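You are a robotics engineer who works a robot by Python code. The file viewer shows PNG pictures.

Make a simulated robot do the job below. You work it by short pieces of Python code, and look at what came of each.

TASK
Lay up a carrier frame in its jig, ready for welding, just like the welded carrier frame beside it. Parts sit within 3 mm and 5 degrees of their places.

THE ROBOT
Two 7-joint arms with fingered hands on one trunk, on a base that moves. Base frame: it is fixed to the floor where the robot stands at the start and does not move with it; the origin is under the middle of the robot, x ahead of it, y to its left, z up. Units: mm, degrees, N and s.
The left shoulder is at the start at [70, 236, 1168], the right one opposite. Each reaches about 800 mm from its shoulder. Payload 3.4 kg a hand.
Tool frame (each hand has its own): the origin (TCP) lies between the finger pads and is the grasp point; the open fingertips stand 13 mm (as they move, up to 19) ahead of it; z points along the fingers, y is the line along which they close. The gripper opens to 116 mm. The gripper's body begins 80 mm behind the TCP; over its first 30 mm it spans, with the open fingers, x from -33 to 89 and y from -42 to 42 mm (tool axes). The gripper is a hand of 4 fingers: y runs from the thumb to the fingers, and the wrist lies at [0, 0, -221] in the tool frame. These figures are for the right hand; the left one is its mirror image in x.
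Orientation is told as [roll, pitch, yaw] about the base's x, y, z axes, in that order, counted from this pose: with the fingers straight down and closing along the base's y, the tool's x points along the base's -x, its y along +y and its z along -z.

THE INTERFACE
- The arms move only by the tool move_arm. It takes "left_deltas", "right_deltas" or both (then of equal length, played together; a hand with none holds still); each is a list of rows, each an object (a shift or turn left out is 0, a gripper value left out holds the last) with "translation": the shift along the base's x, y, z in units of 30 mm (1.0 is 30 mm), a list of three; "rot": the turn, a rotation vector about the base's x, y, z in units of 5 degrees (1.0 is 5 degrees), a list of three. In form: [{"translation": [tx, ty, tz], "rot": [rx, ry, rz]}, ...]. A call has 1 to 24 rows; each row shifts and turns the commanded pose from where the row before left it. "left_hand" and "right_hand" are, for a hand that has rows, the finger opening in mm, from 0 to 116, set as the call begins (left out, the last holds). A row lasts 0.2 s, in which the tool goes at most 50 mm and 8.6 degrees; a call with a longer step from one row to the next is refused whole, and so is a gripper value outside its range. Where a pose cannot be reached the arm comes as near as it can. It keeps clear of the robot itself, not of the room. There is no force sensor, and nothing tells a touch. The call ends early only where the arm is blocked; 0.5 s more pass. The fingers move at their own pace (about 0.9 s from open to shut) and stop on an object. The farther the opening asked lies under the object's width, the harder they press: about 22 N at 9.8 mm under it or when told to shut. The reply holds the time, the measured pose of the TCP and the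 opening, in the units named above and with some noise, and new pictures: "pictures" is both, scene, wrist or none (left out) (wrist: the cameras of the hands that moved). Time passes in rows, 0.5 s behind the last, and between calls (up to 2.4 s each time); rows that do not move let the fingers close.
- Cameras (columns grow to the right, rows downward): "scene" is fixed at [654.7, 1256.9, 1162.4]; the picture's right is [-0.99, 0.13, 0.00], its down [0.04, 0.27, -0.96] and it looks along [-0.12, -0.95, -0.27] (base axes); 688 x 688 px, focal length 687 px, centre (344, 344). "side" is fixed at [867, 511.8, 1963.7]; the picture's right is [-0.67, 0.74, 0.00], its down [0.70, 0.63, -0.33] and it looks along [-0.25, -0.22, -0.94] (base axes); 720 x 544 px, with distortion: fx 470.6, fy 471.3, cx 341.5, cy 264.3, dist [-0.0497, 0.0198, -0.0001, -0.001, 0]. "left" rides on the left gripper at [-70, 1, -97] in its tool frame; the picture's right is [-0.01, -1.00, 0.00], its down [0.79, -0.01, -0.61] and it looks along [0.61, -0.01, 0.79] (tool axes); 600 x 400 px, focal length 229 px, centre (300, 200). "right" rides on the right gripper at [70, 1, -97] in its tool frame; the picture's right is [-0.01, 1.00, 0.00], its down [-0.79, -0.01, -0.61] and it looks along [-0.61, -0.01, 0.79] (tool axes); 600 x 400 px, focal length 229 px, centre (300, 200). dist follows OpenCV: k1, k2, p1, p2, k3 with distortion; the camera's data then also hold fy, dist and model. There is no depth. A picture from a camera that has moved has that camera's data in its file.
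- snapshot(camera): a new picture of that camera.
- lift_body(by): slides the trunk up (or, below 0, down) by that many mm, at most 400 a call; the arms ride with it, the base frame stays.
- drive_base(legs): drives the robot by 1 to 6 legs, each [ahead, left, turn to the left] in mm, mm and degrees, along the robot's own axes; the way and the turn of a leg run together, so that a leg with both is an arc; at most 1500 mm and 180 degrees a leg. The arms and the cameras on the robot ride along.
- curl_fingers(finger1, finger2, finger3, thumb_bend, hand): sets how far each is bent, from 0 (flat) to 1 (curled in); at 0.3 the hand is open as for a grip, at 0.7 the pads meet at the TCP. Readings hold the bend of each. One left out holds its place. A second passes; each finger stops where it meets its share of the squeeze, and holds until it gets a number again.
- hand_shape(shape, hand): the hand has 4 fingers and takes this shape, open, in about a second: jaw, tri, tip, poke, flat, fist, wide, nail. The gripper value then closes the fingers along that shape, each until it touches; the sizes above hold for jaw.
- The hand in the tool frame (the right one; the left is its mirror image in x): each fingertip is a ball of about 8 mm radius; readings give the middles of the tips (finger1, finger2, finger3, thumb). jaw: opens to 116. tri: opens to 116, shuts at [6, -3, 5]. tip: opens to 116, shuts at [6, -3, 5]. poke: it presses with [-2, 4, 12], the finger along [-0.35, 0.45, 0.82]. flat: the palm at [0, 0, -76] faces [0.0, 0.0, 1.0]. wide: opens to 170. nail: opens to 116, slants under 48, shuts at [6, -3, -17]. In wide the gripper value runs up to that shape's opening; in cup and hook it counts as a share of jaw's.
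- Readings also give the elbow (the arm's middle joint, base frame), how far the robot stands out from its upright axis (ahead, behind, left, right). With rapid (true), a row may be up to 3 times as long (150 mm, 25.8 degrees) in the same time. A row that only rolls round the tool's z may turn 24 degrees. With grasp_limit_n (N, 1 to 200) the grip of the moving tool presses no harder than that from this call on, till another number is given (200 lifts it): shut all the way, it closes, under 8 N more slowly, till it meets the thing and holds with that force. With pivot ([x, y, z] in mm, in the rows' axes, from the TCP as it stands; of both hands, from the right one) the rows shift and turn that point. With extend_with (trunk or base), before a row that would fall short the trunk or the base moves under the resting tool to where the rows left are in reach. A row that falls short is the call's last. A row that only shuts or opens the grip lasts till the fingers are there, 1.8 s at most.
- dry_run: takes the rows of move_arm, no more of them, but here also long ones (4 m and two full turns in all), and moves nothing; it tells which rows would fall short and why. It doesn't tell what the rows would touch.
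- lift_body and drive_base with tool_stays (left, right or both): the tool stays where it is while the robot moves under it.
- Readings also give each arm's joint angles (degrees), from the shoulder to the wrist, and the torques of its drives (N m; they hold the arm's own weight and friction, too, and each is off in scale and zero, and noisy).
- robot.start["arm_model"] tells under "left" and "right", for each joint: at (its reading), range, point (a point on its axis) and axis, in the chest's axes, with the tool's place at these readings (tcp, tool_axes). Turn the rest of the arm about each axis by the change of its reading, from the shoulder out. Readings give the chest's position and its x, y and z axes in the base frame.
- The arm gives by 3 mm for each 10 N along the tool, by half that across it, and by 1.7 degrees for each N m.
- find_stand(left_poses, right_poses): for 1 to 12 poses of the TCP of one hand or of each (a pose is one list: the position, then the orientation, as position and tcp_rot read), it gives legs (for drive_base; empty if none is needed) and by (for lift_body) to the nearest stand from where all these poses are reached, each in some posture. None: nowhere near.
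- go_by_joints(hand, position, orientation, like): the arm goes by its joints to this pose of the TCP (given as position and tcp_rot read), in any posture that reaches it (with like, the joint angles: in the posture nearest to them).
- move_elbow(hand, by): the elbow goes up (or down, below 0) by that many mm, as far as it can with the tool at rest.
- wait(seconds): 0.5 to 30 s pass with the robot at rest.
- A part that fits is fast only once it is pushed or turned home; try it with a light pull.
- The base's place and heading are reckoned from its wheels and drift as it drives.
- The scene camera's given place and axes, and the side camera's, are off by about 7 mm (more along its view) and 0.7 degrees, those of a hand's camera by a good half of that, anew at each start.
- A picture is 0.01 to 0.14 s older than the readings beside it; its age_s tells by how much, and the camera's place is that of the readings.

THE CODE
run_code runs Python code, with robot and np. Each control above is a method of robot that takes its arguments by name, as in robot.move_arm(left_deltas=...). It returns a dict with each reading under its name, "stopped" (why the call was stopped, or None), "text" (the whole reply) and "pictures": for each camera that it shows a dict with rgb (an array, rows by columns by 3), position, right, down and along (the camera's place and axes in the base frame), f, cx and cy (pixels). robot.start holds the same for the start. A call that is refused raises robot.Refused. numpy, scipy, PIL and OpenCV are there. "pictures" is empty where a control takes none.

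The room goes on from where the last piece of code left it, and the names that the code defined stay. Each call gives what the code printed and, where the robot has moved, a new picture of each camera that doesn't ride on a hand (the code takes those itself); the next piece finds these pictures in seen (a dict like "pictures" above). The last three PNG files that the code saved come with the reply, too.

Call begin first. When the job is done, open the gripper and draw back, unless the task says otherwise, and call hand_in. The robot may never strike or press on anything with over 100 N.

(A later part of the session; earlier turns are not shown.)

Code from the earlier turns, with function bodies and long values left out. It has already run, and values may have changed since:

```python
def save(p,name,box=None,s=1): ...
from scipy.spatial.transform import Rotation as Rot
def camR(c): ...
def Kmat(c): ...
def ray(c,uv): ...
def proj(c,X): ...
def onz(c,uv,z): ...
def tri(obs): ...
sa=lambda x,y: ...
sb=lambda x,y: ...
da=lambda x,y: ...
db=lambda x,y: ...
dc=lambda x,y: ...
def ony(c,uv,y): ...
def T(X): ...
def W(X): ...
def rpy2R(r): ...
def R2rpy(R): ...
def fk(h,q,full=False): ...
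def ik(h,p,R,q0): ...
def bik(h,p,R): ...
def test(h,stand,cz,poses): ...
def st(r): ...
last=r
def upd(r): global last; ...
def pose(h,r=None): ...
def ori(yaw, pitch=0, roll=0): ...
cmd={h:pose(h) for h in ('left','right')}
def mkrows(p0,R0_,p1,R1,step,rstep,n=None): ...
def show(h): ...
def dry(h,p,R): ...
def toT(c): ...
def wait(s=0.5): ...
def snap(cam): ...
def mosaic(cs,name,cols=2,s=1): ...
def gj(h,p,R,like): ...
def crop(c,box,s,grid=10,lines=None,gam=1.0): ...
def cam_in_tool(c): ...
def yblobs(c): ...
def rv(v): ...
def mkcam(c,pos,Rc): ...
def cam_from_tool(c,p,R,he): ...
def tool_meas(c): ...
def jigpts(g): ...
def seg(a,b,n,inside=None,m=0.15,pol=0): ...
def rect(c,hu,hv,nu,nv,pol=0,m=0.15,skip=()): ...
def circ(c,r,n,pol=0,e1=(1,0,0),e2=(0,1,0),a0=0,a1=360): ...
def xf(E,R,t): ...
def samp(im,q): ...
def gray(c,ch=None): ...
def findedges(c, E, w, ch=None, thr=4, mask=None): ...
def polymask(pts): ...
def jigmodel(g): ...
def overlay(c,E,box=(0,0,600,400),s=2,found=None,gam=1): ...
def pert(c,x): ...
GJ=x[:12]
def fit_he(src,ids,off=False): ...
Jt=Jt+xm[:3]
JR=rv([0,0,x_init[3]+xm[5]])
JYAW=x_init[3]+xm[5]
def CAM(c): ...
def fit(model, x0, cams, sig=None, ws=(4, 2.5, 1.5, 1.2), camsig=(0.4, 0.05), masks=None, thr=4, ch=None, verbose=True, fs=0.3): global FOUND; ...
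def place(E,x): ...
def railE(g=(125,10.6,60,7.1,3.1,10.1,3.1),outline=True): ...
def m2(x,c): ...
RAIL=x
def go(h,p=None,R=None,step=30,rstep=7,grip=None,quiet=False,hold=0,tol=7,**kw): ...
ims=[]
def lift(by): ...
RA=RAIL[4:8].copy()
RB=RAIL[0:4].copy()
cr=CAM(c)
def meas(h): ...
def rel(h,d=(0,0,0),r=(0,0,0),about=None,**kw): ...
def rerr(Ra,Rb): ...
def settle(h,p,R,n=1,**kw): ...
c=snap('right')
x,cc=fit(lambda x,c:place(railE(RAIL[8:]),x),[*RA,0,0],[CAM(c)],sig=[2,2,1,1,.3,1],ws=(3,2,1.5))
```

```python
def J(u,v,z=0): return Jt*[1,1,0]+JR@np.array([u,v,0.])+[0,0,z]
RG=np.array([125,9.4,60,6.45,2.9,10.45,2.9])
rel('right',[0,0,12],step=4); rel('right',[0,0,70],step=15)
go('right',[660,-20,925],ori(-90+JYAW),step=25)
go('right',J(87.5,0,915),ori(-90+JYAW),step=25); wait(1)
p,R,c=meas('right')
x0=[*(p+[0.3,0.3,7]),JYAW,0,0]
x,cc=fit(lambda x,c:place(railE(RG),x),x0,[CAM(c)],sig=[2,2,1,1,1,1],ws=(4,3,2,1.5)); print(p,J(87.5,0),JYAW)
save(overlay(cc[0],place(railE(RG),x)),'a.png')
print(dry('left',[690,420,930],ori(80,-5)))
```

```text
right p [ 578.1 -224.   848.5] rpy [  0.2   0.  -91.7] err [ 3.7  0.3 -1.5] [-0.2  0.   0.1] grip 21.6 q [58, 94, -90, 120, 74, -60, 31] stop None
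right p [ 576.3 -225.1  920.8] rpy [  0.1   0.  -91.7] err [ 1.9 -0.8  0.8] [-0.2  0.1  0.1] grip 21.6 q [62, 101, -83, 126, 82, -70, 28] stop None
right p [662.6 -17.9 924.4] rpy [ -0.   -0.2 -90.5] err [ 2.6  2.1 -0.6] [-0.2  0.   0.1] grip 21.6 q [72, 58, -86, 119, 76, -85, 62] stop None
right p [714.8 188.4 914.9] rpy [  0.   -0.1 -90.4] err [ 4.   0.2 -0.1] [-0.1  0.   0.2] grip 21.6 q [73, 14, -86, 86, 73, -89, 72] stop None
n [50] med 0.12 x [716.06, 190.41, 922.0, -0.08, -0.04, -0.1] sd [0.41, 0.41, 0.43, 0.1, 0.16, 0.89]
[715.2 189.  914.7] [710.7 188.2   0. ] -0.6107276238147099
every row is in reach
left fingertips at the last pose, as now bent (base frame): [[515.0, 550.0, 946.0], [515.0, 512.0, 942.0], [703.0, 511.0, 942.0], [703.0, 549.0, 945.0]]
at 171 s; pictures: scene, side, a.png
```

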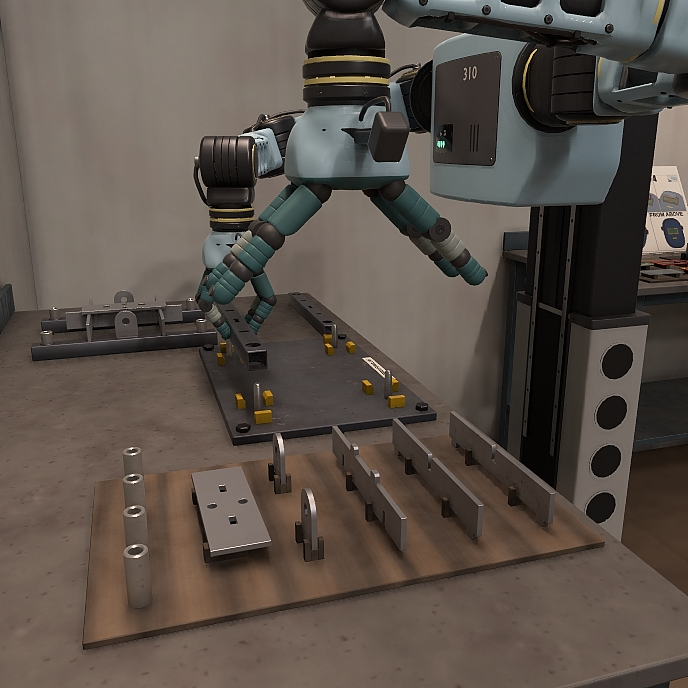

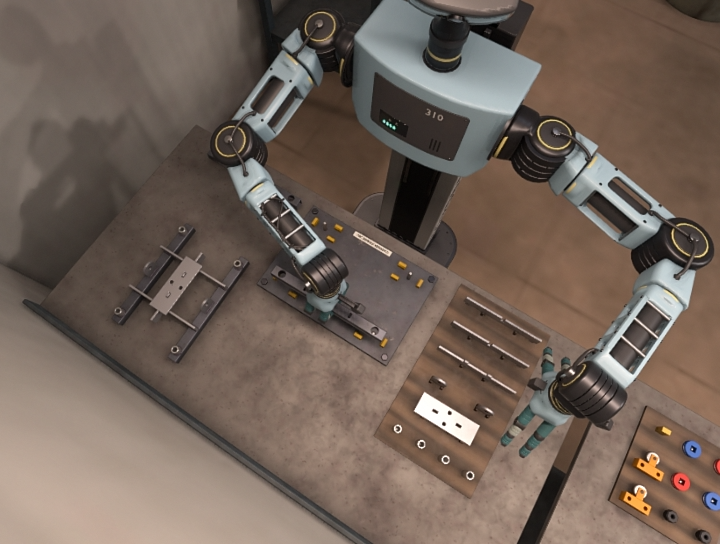

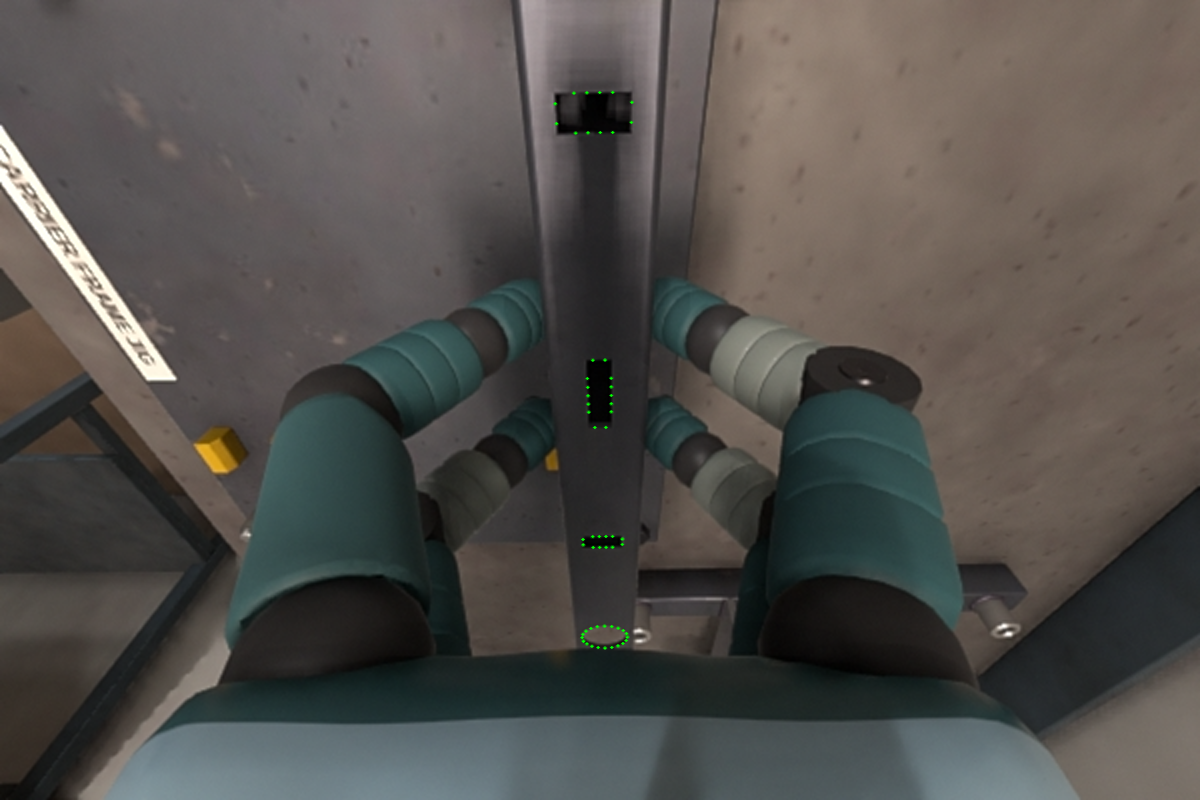

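```python
cmd['right']=(cmd['right'][0]+[3.2,0.5,-0.4],cmd['right'][1])
def jigE(): return xf(jigmodel(GJ),JR,Jt)
def locate(c,extra=None,mask=None,verbose=True):
    cc=CAM(c)
    x,cs_=fit(lambda x,c:jigE(),[0],[cc],sig=[1],ws=(2.5,1.5,1.2),ch=0,thr=12,masks=None if mask is None else [mask],verbose=False)
    if verbose: print('locate n',len(FOUND[0]),'shift',np.round(cs_[0]['position']-cc['position'],2).tolist())
    return cs_[0]
tgt=J(87.5,0,908)
rel('right',tgt-x[:3],[-x[4],0,JYAW-x[3]],about=x[:3],step=6)
go('left',[700,430,960],ori(90,-5)); go('left',[700,410,930],ori(90,-5)); wait(0.5)
p,R,c=meas('right'); x,cc=fit(lambda x,c:place(railE(RG),x),[*tgt,JYAW,0,0],[CAM(c)],sig=[2,2,1,1,1,1],ws=(4,3,2,1.5)); print(tgt)
cl=locate(snap('left'))
save(overlay(cl,np.vstack([place(railE(RG),x),jigE()]),(150,50,450,330),4),'a.png')
```

```text
right p [708.9 185.3 900.6] rpy [ -0.1  -0.3 -90.9] err [ 0.3 -1.1 -0. ] [-0.3  0.1  0.2] grip 21.6 q [71, 14, -87, 87, 72, -88, 73] stop None
left p [700.2 430.6 960.8] rpy [ 0.2 -4.9 90.1] err [0.2 0.6 0.8] [-0.1  0.2  0.1] grip 170.1 q [80, 59, -88, 112, -100, 90, 54] stop None
left p [700.7 411.2 932.6] rpy [ 0.3 -5.  90.2] err [0.7 1.2 2.6] [-0.   0.3  0.2] grip 170.1 q [77, 55, -90, 110, -103, 88, 57] stop None
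n [35] med 0.13 x [710.68, 187.57, 908.9, -1.21, 0.58, 0.18] sd [0.42, 0.41, 0.48, 0.1, 0.19, 0.88]
[710.7 188.2 908. ]
locate n 34 shift [0.34, -0.2, -0.21]
at 176 s; pictures: scene, side, a.png
```

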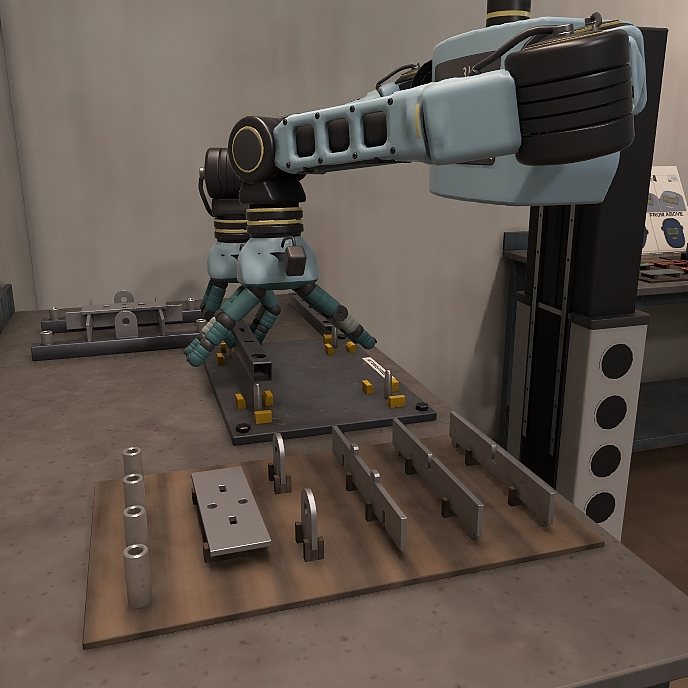

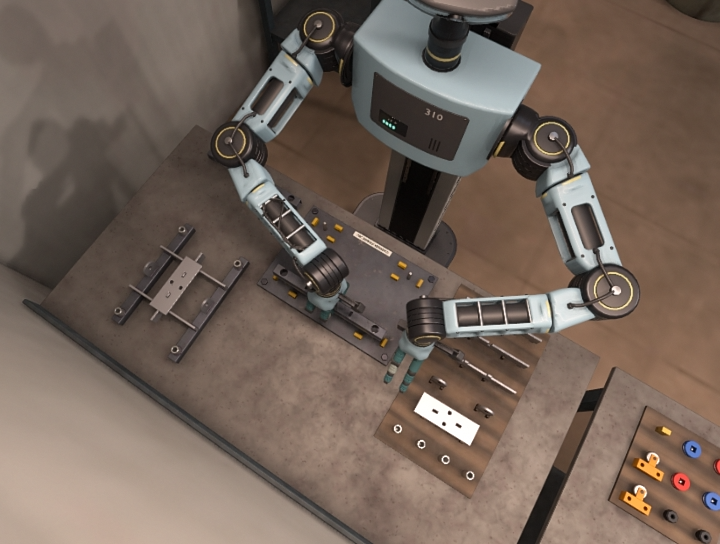

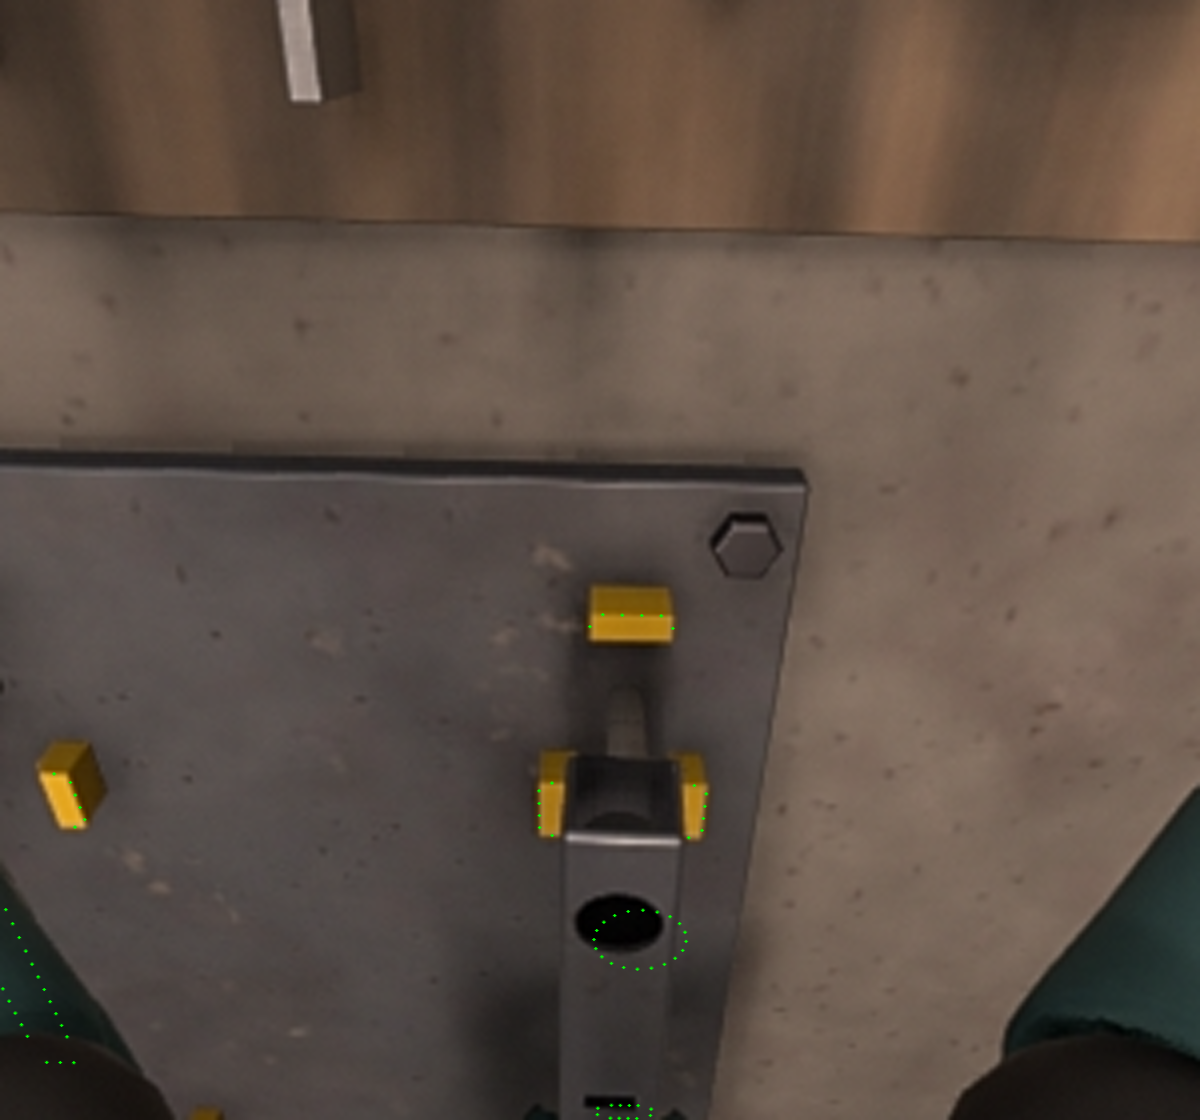

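```python
cR=CAM(c); a=overlay(cc[0],place(railE(RG),x),(220,20,380,340),3)
x2,cc2=fit(lambda x,c:place(railE(RG),x),[709.3,187,907.6,-0.5,0,0],[cR,cl],sig=[2,2,1,1,1,1],ws=(4,3,2,1.5))
mosaic([a,overlay(cc2[0],place(railE(RG),x2),(220,20,380,340),3),overlay(cc2[1],place(railE(RG),x2),(220,20,380,340),3)],'a.png',cols=3)
print(cc2[0]['position']-cR['position'],cc2[1]['position']-cl['position'],p)
```

```text
n [53, 32] med 0.20 x [708.21, 187.34, 907.64, -0.44, -0.59, -0.31] sd [0.33, 0.39, 0.34, 0.1, 0.14, 0.86]
[-0.1 -0.  -0. ] [0.2 0.  0. ] [708.8 185.9 900.4]
at 176 s; pictures: a.png
```

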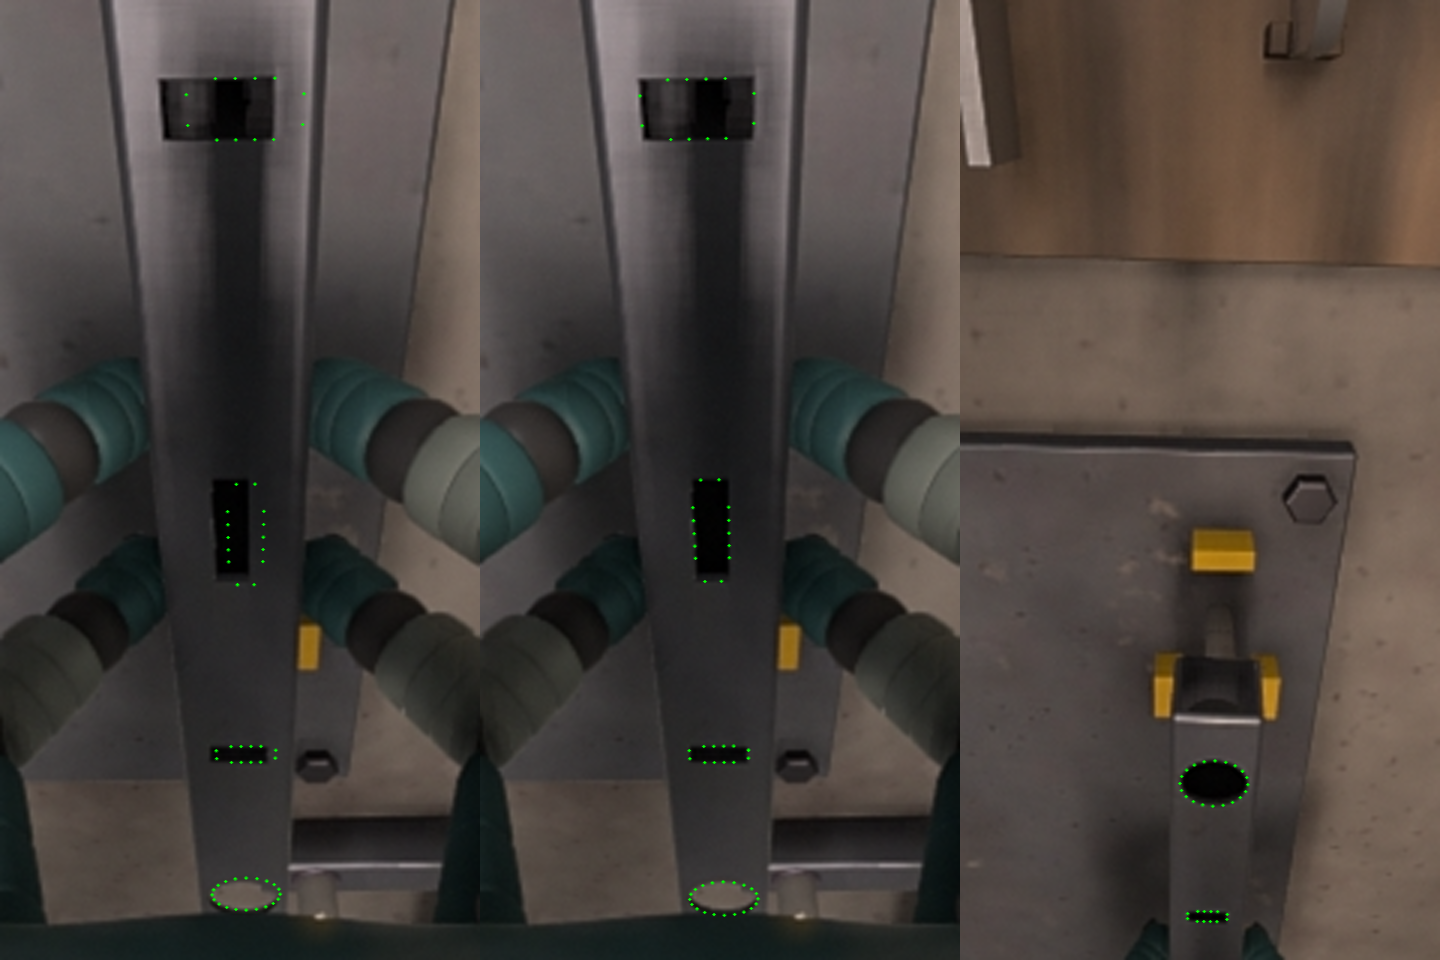

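```python
def inhand(x,c):
    p,R=tool_meas(c); Rx=rv([0,0,x[3]])@rv([x[4],x[5],0])
    return R.T@(np.array(x[:3])-p), R.T@Rx
def fromhand(ih,c):
    p,R=tool_meas(c); Rx=R@ih[1]; yaw=np.degrees(np.arctan2(-Rx[0,1],Rx[1,1])); r=np.degrees(Rot.from_matrix(rv([0,0,-yaw])@Rx).as_rotvec())
    return np.r_[p+R@ih[0],yaw+r[2],r[0],r[1]]
ih=inhand(x2,c); print(ih[0])
mR=lambda x,c:place(railE(RG),x)
for k in range(3):
    wait(2); c=snap('right'); x,cc=fit(mR,fromhand(ih,c),[CAM(c)],sig=[2,2,1,1,1,.3],ws=(4,3,2,1.5)); ih=inhand(x,c); print(np.round(ih[0],2).tolist(),last['right_fingertips'],last['right_bend'])
```

```text
[ 1.4 -0.6 -7.2]
n [56] med 0.16 x [708.34, 187.51, 907.72, -0.51, -0.48, -0.33] sd [0.41, 0.41, 0.43, 0.1, 0.16, 0.3]
[1.43, -0.49, -7.33] [[18.2, 16.7, 3.4], [-19.0, 17.1, 3.1], [-19.2, -18.8, 4.5], [19.4, -17.9, 4.2]] [0.64, 0.64, 0.63, 0.63]
n [55] med 0.15 x [708.29, 187.53, 907.74, -0.56, -0.46, -0.35] sd [0.41, 0.41, 0.43, 0.1, 0.16, 0.3]
[1.43, -0.45, -7.35] [[18.2, 16.7, 3.4], [-19.0, 17.1, 3.1], [-19.0, -17.3, 4.5], [19.4, -17.9, 4.2]] [0.64, 0.64, 0.63, 0.63]
n [55] med 0.16 x [708.39, 187.5, 907.74, -0.56, -0.46, -0.37] sd [0.41, 0.41, 0.43, 0.1, 0.16, 0.3]
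[1.43, -0.44, -7.35] [[18.2, 16.7, 3.4], [-19.0, 17.1, 3.1], [-19.0, -17.3, 4.5], [19.4, -17.9, 4.2]] [0.64, 0.64, 0.63, 0.63]
at 182 s; pictures: scene, side
```

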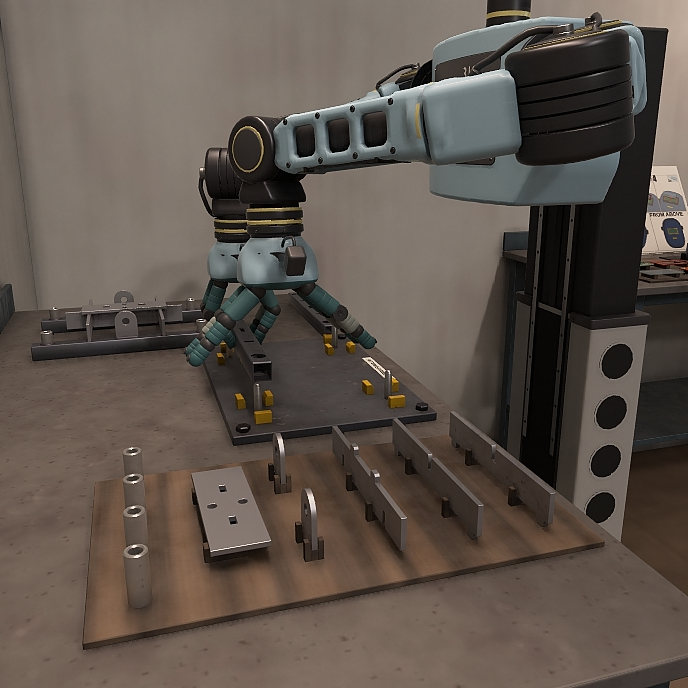

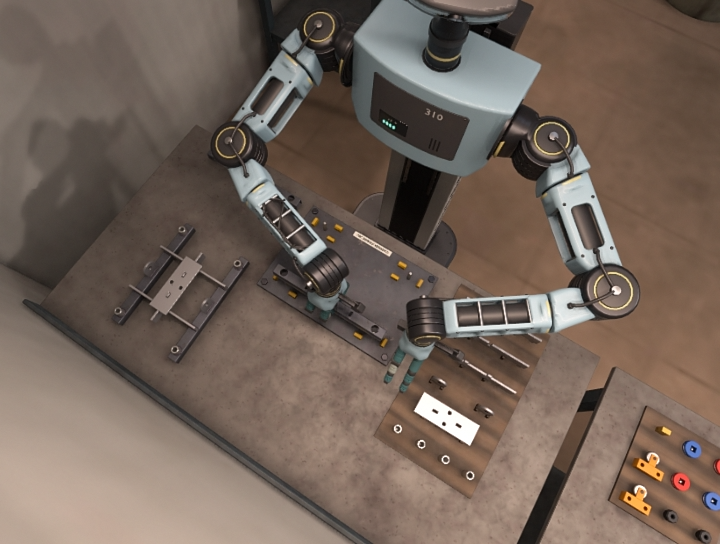

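```python
def track(h,model,ih,oth=True,sig=[2,2,1,1,1,.3],ws=(5,3,2,1.5),**kw):
    c=snap(h); cams=[CAM(c)]
    if oth: cams.append(locate(snap('left' if h=='right' else 'right'),verbose=False))
    x,cc=fit(model,fromhand(ih,c),cams,sig=sig,ws=ws,**kw); ih=inhand(x,c); print(' inhand',np.round(ih[0],2).tolist(),'tcp',tool_meas(c)[0]); return x,ih,cc
def correct(h,x,tgt,yaw,step=4,roll=False,**kw):
    return rel(h,np.array(tgt)-x[:3],[-x[4],-x[5] if roll else 0,yaw-x[3]],about=x[:3],step=step,quiet=True,**kw)
correct('right',x,J(87.5,0,906),JYAW); x,ih,cc=track('right',mR,ih)
correct('right',x,J(87.5,0,892),JYAW); x,ih,cc=track('right',mR,ih)
correct('right',x,J(87.5,0,873),JYAW); x,ih,cc=track('right',mR,ih); print(J(87.5,0))
mosaic([overlay(cc[0],mR(x,0),(220,20,380,340),3),overlay(cc[1],mR(x,0),(220,20,380,340),3)],'a.png')
```

```text
n [52, 32] med 0.17 x [710.01, 187.88, 906.11, -0.96, -0.18, -0.47] sd [0.33, 0.39, 0.34, 0.09, 0.13, 0.29]
 inhand [1.45, -0.35, -7.13] tcp [710.3 186.4 899. ]
n [51, 46] med 0.15 x [711.5, 188.67, 892.12, -0.36, 0.34, -0.45] sd [0.32, 0.39, 0.34, 0.08, 0.13, 0.29]
 inhand [1.23, -0.5, -7.35] tcp [712.  187.5 884.8]
n [52, 45] med 0.17 x [711.38, 189.27, 874.03, -0.3, -0.1, -0.32] sd [0.32, 0.38, 0.35, 0.08, 0.15, 0.29]
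 inhand [1.46, -0.44, -7.25] tcp [711.8 187.8 866.8]
[710.7 188.2   0. ]
at 185 s; pictures: scene, side, a.png
```

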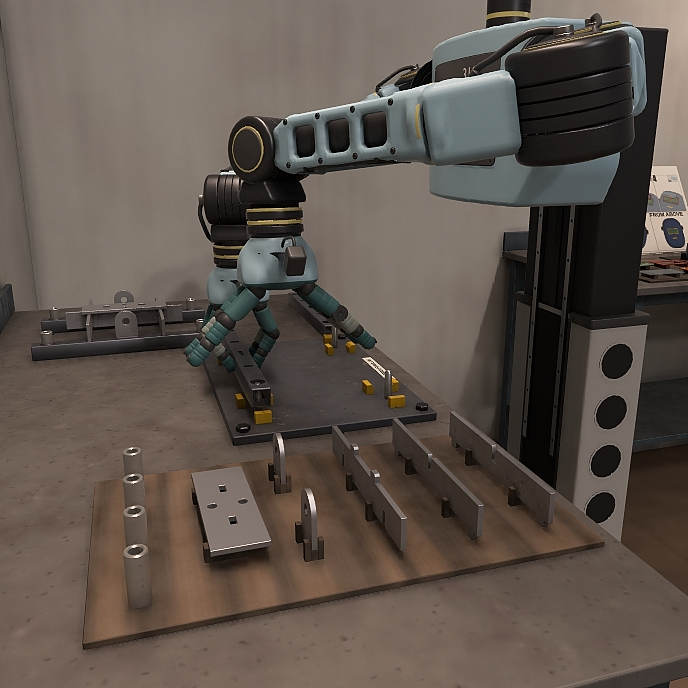

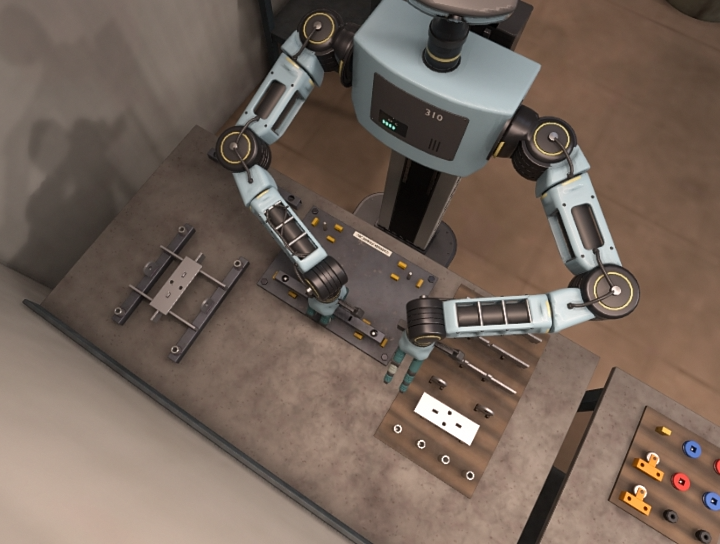

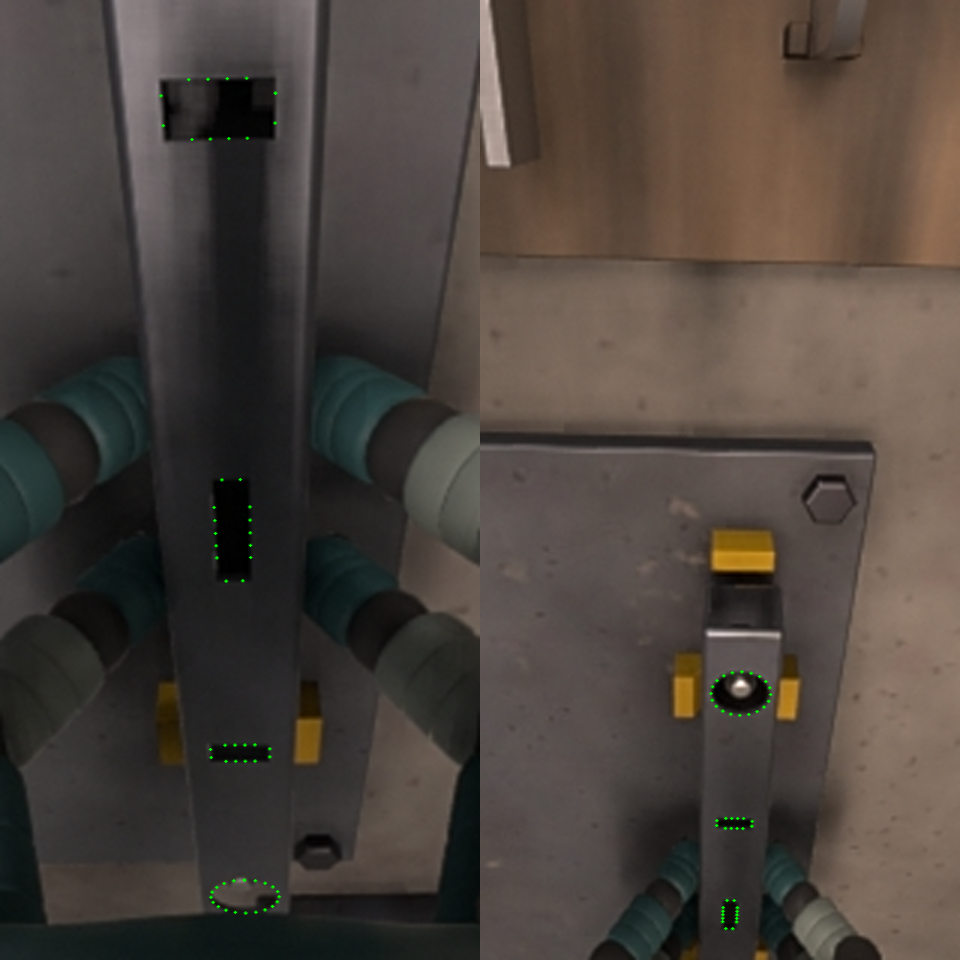

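```python
def half(h,x,tgt,yaw,g=0.6,step=3):
    d=(np.array(tgt)-x[:3])*[g,g,1]
    return rel(h,d,[-x[4]*g,0,(yaw-x[3])*g],about=x[:3],step=step,quiet=True)
half('right',x,J(87.5,0,863),JYAW); x,ih,cc=track('right',mR,ih); print(last['right_joint torques'])
half('right',x,J(87.5,0,857.5),JYAW); x,ih,cc=track('right',mR,ih); print(last['right_joint torques'])
rel('right',[0,0,-2.5],step=1.5); x,ih,cc=track('right',mR,ih); print(last['right_joint torques'])
mosaic([overlay(cc[0],mR(x,0),(220,20,380,340),3),overlay(cc[1],mR(x,0),(220,20,380,340),3)],'a.png')
```

```text
n [51, 57] med 0.12 x [710.28, 187.92, 862.26, -0.82, -0.34, -0.19] sd [0.32, 0.38, 0.36, 0.08, 0.12, 0.29]
 inhand [1.45, -0.36, -7.06] tcp [710.6 186.5 855.2]
[13.7, -1.5, 6.84, 2.59, -0.02, -0.02, 0.02]
n [58, 57] med 0.13 x [710.92, 188.5, 857.15, -0.59, 0.1, -0.33] sd [0.32, 0.38, 0.35, 0.07, 0.1, 0.29]
 inhand [1.14, -0.5, -7.43] tcp [711.4 187.4 849.7]
[13.63, -0.71, 6.96, 2.31, -0.15, -0.13, 0.06]
right p [711.  185.8 848.9] rpy [ -0.2   0.4 -91.2] err [ 0.3 -0.6  1.6] [-0.2  0.2 -0. ] grip 21.3 q [67, 13, -90, 81, 69, -81, 71] stop None
n [58, 56] med 0.13 x [710.92, 188.05, 855.98, -0.58, 0.14, -0.36] sd [0.32, 0.37, 0.35, 0.07, 0.11, 0.29]
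 inhand [1.36, -0.23, -7.43] tcp [711.1 186.7 848.5]
[13.8, 0.5, 6.25, 1.51, -0.37, -0.4, 0.06]
at 188 s; pictures: scene, side, a.png
```

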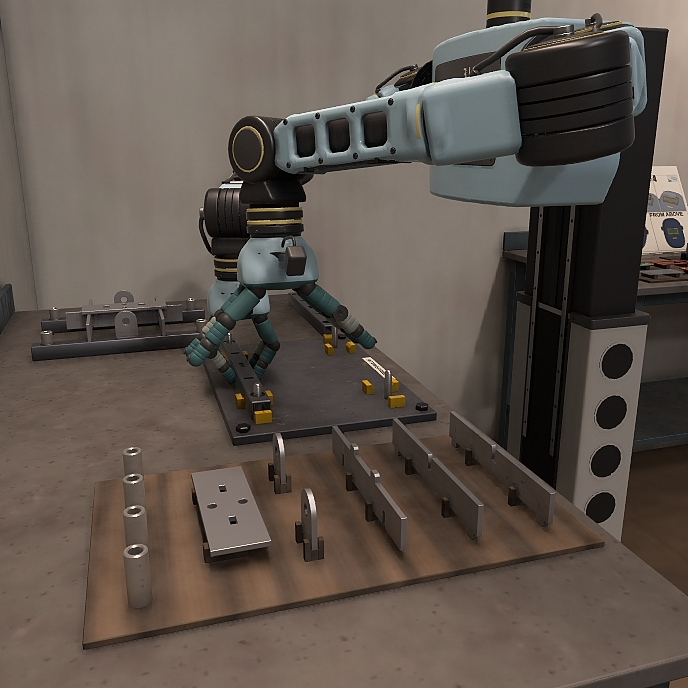

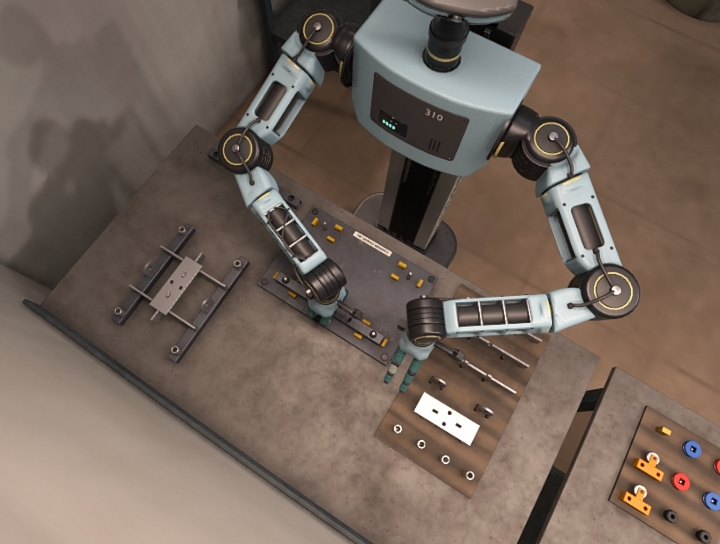

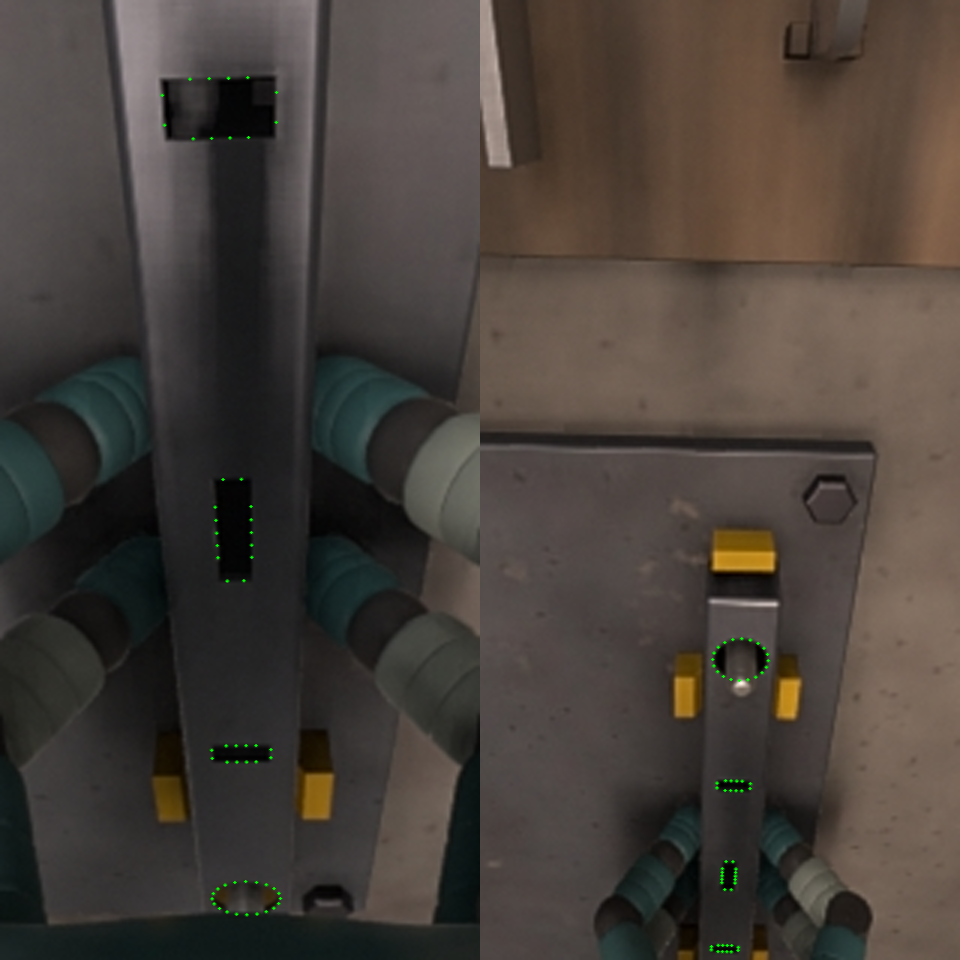

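```python
go('right',grip=30,hold=1,quiet=True); go('right',grip=50,hold=2,quiet=True)
rel('right',[0,0,80],step=15)
c=snap('right'); x,cc=fit(mR,[*J(87.5,0,856),JYAW,0,0],[locate(c),locate(snap('left'))],sig=[2,2,1,1,1,0]); RF=x
go('right',[620,-100,930],ori(-90+RB[3]))
go('right',[560,RB[1],900],ori(-90+RB[3]))
go('right',[RB[0],RB[1],875],ori(-90+RB[3]),step=15)
c=snap('right'); x,cc=fit(mR,[*RB,0,0],[CAM(c)],sig=[2,2,.3,1,0,0]); print(RB)
save(overlay(cc[0],mR(x,0)),'a.png')
```

```text
right p [710.2 186.7 925.4] rpy [ -0.3   0.4 -91.4] err [-0.5  0.4 -1.9] [-0.2  0.3 -0.2] grip 49.6 q [74, 15, -86, 88, 75, -89, 74] stop None
locate n 42 shift [0.28, -0.27, 0.03]
locate n 46 shift [0.38, -0.18, -0.25]
n [54, 56] med 0.12 x [711.16, 187.71, 855.84, -0.62, 0.03, 0.0] sd [0.33, 0.41, 0.41, 0.09, 0.14, 0.0]
right p [619.1 -98.4 929.4] rpy [ -0.1  -0.2 -90.9] err [-0.9  1.6 -0.6] [-0.2  0.1 -0. ] grip 49.6 q [66, 78, -82, 129, 76, -82, 52] stop None
right p [ 559.8 -181.2  897.9] rpy [  0.   -0.1 -90.9] err [-0.2  0.5 -2.1] [-0.1  0.  -0. ] grip 49.6 q [60, 98, -85, 133, 75, -69, 38] stop None
right p [ 511.4 -180.4  874.9] rpy [  0.   -0.2 -90.9] err [ 1.8  1.2 -0.1] [-0.2  0.  -0. ] grip 49.6 q [58, 105, -94, 139, 67, -61, 40] stop None
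n [50] med 0.15 x [510.58, -180.42, 843.08, -0.93, 0.0, 0.0] sd [0.42, 0.42, 0.25, 0.11, 0.0, 0.0]
[ 509.7 -181.7  842.9   -0.9]
at 199 s; pictures: scene, side, a.png
```

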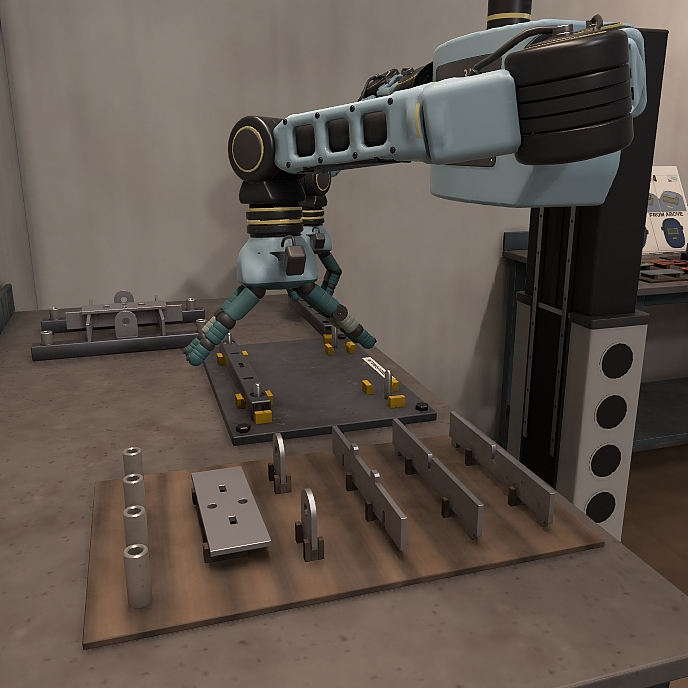

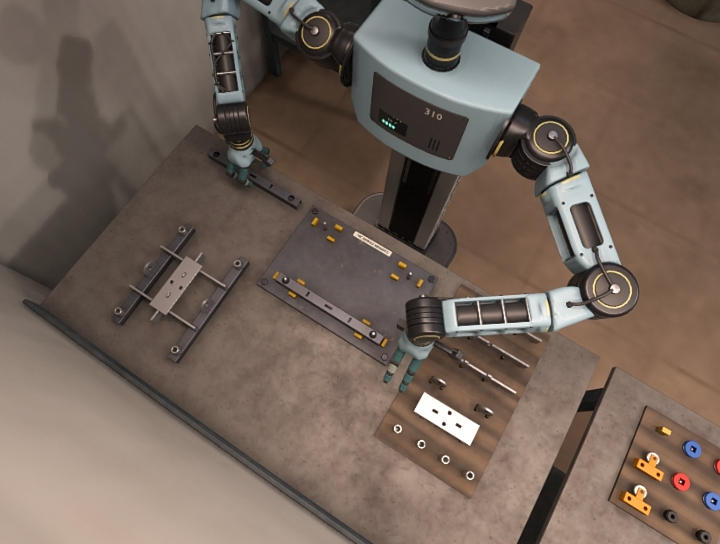

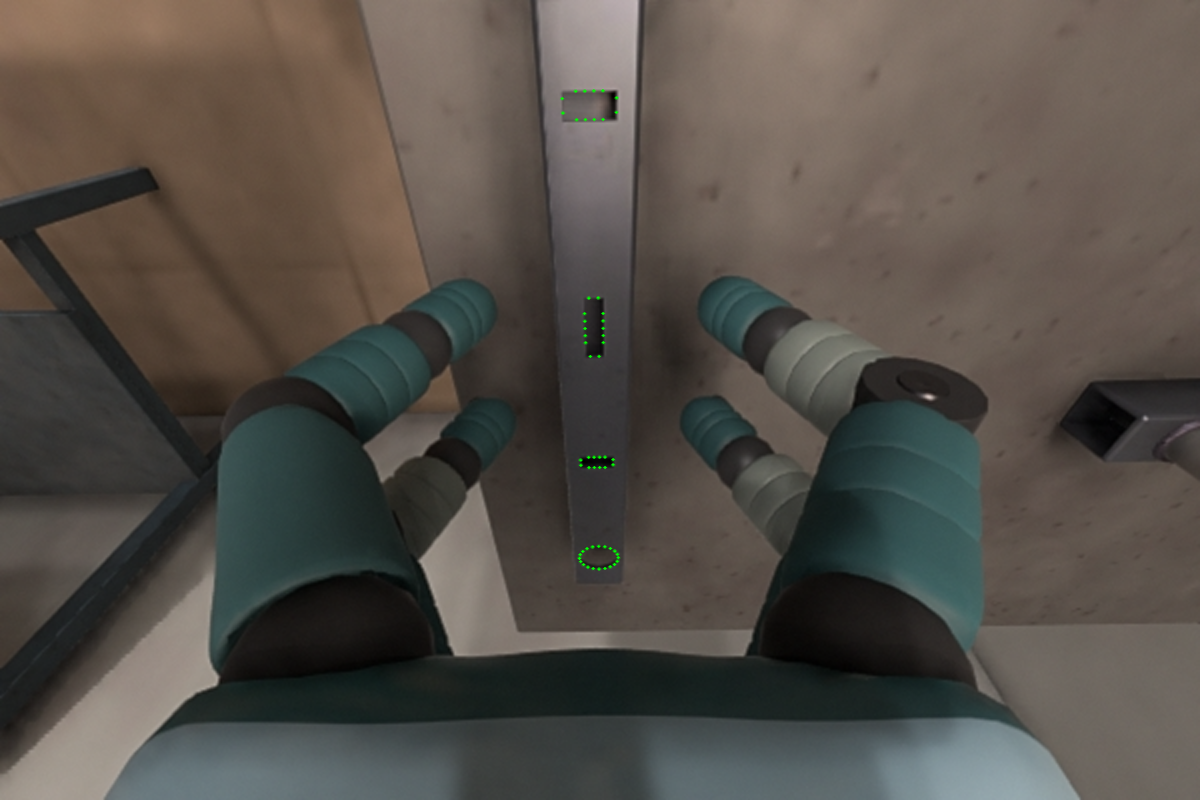

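```python
p,R=tool_meas(c)
rel('right',[x[0]-p[0],x[1]-p[1],836.3-p[2]],step=8)
go('right',grip=26,hold=2,quiet=True); go('right',grip=0,hold=3); 
c=snap('right'); x,cc=fit(mR,[*x[:4],0,0],[CAM(c)],sig=[2,2,1,1,.3,.3],ws=(5,3,2,1.5)); ih=inhand(x,c); print(ih[0])
rel('right',[0,0,12],step=4); rel('right',[10,0,25],step=12)
go('right',[585,-182,915],step=15)
go('right',[590,100,915],ori(-90+JYAW),step=25)
go('right',J(-87.5,0,912),ori(-90+JYAW),step=20)
go('left',[560,430,940],ori(90,-5))
x,ih,cc=track('right',mR,ih); print(J(-87.5,0))
mosaic([overlay(cc[0],mR(x,0),(200,20,400,340),3),overlay(cc[1],mR(x,0),(200,20,400,340),3)],'a.png')
```

```text
right p [ 510.2 -181.6  837.9] rpy [ -0.1  -0.1 -90.9] err [1.3 0.7 1.1] [-0.1  0.1 -0. ] grip 49.6 q [54, 100, -97, 134, 61, -56, 44] stop None
right p [ 509.6 -181.4  837.2] rpy [ -0.1  -0.2 -90.9] err [0.8 0.9 0.4] [-0.2  0.1 -0. ] grip 25.0 q [54, 100, -98, 134, 61, -56, 44] stop None
n [49] med 0.12 x [510.7, -181.22, 844.32, -0.81, 0.15, 0.02] sd [0.41, 0.41, 0.42, 0.1, 0.14, 0.29]
[ 0.   0.6 -7.3]
right p [ 509.3 -181.4  848.5] rpy [  0.1  -0.2 -90.8] err [ 0.4  0.8 -0.3] [-0.2 -0.1  0.1] grip 25.0 q [55, 102, -96, 136, 62, -58, 43] stop None
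right p [ 518.9 -181.2  873.2] rpy [  0.   -0.1 -90.9] err [ 0.   1.  -0.6] [-0.1  0.  -0. ] grip 25.0 q [57, 103, -92, 137, 68, -62, 40] stop None
right p [ 586.4 -183.3  913.8] rpy [ -0.1  -0.1 -90.9] err [ 1.4 -1.3 -1.2] [-0.1  0.1 -0. ] grip 25.0 q [62, 95, -83, 129, 78, -73, 37] stop None
right p [591.4  99.8 916.8] rpy [  0.1  -0.2 -90.4] err [ 1.4 -0.2  1.8] [-0.2 -0.1  0.2] grip 24.8 q [67, 38, -87, 126, 69, -91, 87] stop None
right p [537.5 191.6 912. ] rpy [  0.1  -0.3 -90.5] err [1.7 1.6 0. ] [-0.3 -0.1  0.1] grip 24.8 q [65, 18, -90, 121, 65, -95, 102] stop None
left p [562.4 433.4 941.2] rpy [ 0.1 -5.1 90.2] err [2.4 3.4 1.2] [0.1 0.1 0.2] grip 170.1 q [73, 76, -91, 143, -108, 88, 68] stop None
n [44, 31] med 0.12 x [538.34, 192.07, 919.92, -0.09, 0.46, 0.01] sd [0.33, 0.4, 0.33, 0.09, 0.12, 0.29]
 inhand [-0.14, 0.09, -7.22] tcp [538.2 192.2 912.7]
[535.7 190.    0. ]
at 214 s; pictures: scene, side, a.png
```

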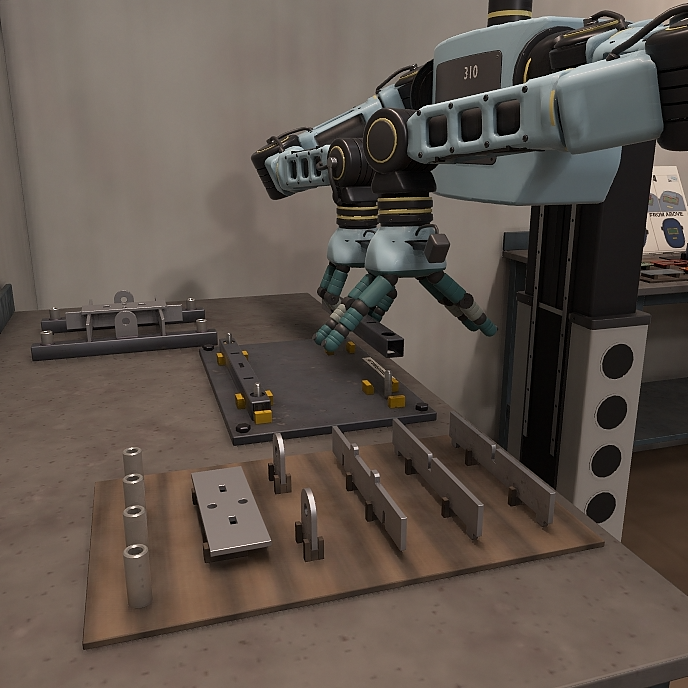

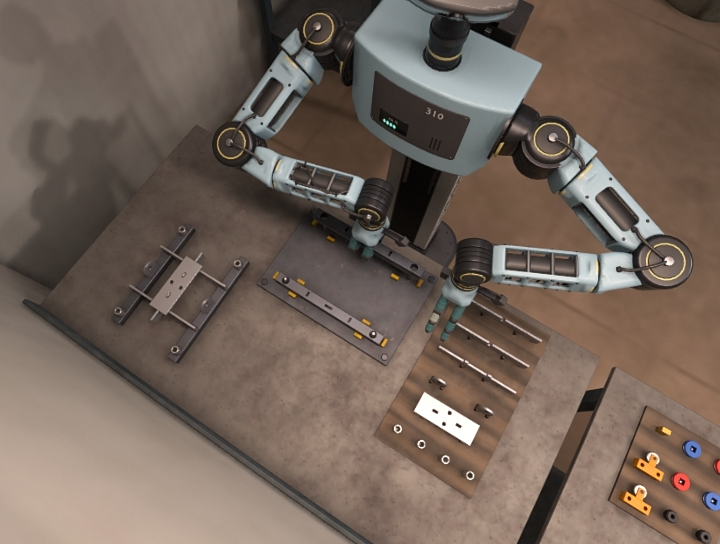

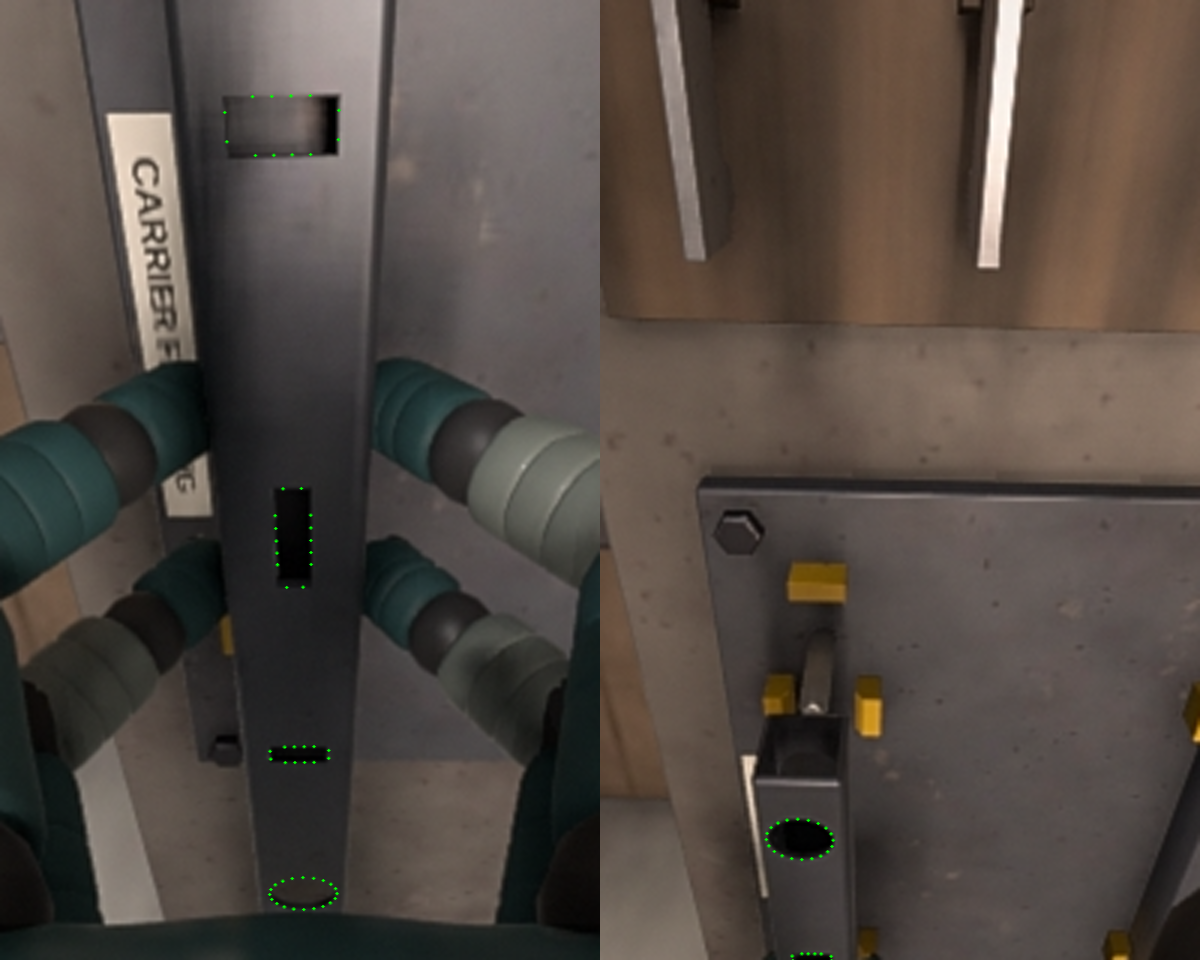

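```python
correct('right',x,J(-87.5,0,906),JYAW); x,ih,cc=track('right',mR,ih)
assert np.linalg.norm((x[:3]-J(-87.5,0,906)))<2
half('right',x,J(-87.5,0,890),JYAW,step=4); x,ih,cc=track('right',mR,ih)
half('right',x,J(-87.5,0,873),JYAW,step=4); x,ih,cc=track('right',mR,ih)
assert np.linalg.norm((x[:3]-J(-87.5,0,873)))<2
half('right',x,J(-87.5,0,863),JYAW); x,ih,cc=track('right',mR,ih); print(last['right_joint torques'])
assert np.linalg.norm((x[:3]-J(-87.5,0,863)))<2
half('right',x,J(-87.5,0,857.5),JYAW); x,ih,cc=track('right',mR,ih); print(last['right_joint torques'])
rel('right',[0,0,855.2-x[2]],step=1.5); x,ih,cc=track('right',mR,ih); print(last['right_joint torques'])
mosaic([overlay(cc[0],mR(x,0),(200,20,400,340),3),overlay(cc[1],mR(x,0),(200,20,400,340),3)],'a.png')
```

```text
n [45, 31] med 0.13 x [535.78, 189.45, 905.11, -0.63, -0.1, 0.38] sd [0.33, 0.39, 0.34, 0.09, 0.13, 0.29]
 inhand [-0.13, -0.37, -7.32] tcp [536.1 189.5 897.8]
n [42, 44] med 0.13 x [534.95, 189.13, 890.83, -0.55, -0.12, 0.36] sd [0.32, 0.39, 0.35, 0.09, 0.13, 0.3]
 inhand [-0.04, 0.1, -7.05] tcp [534.8 189.1 883.8]
n [51, 45] med 0.17 x [536.46, 188.15, 871.54, -0.66, 0.25, -0.2] sd [0.33, 0.39, 0.35, 0.08, 0.12, 0.29]
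 inhand [-0.08, -0.5, -7.38] tcp [537.  188.2 864.2]
Traceback (most recent call last):
  File "code36", line 6, in <module>
    assert np.linalg.norm((x[:3]-J(-87.5,0,873)))<2
           ^^^^^^^^^^^^^^^^^^^^^^^^^^^^^^^^^^^^^^^^
AssertionError
at 218 s; pictures: scene, side
```

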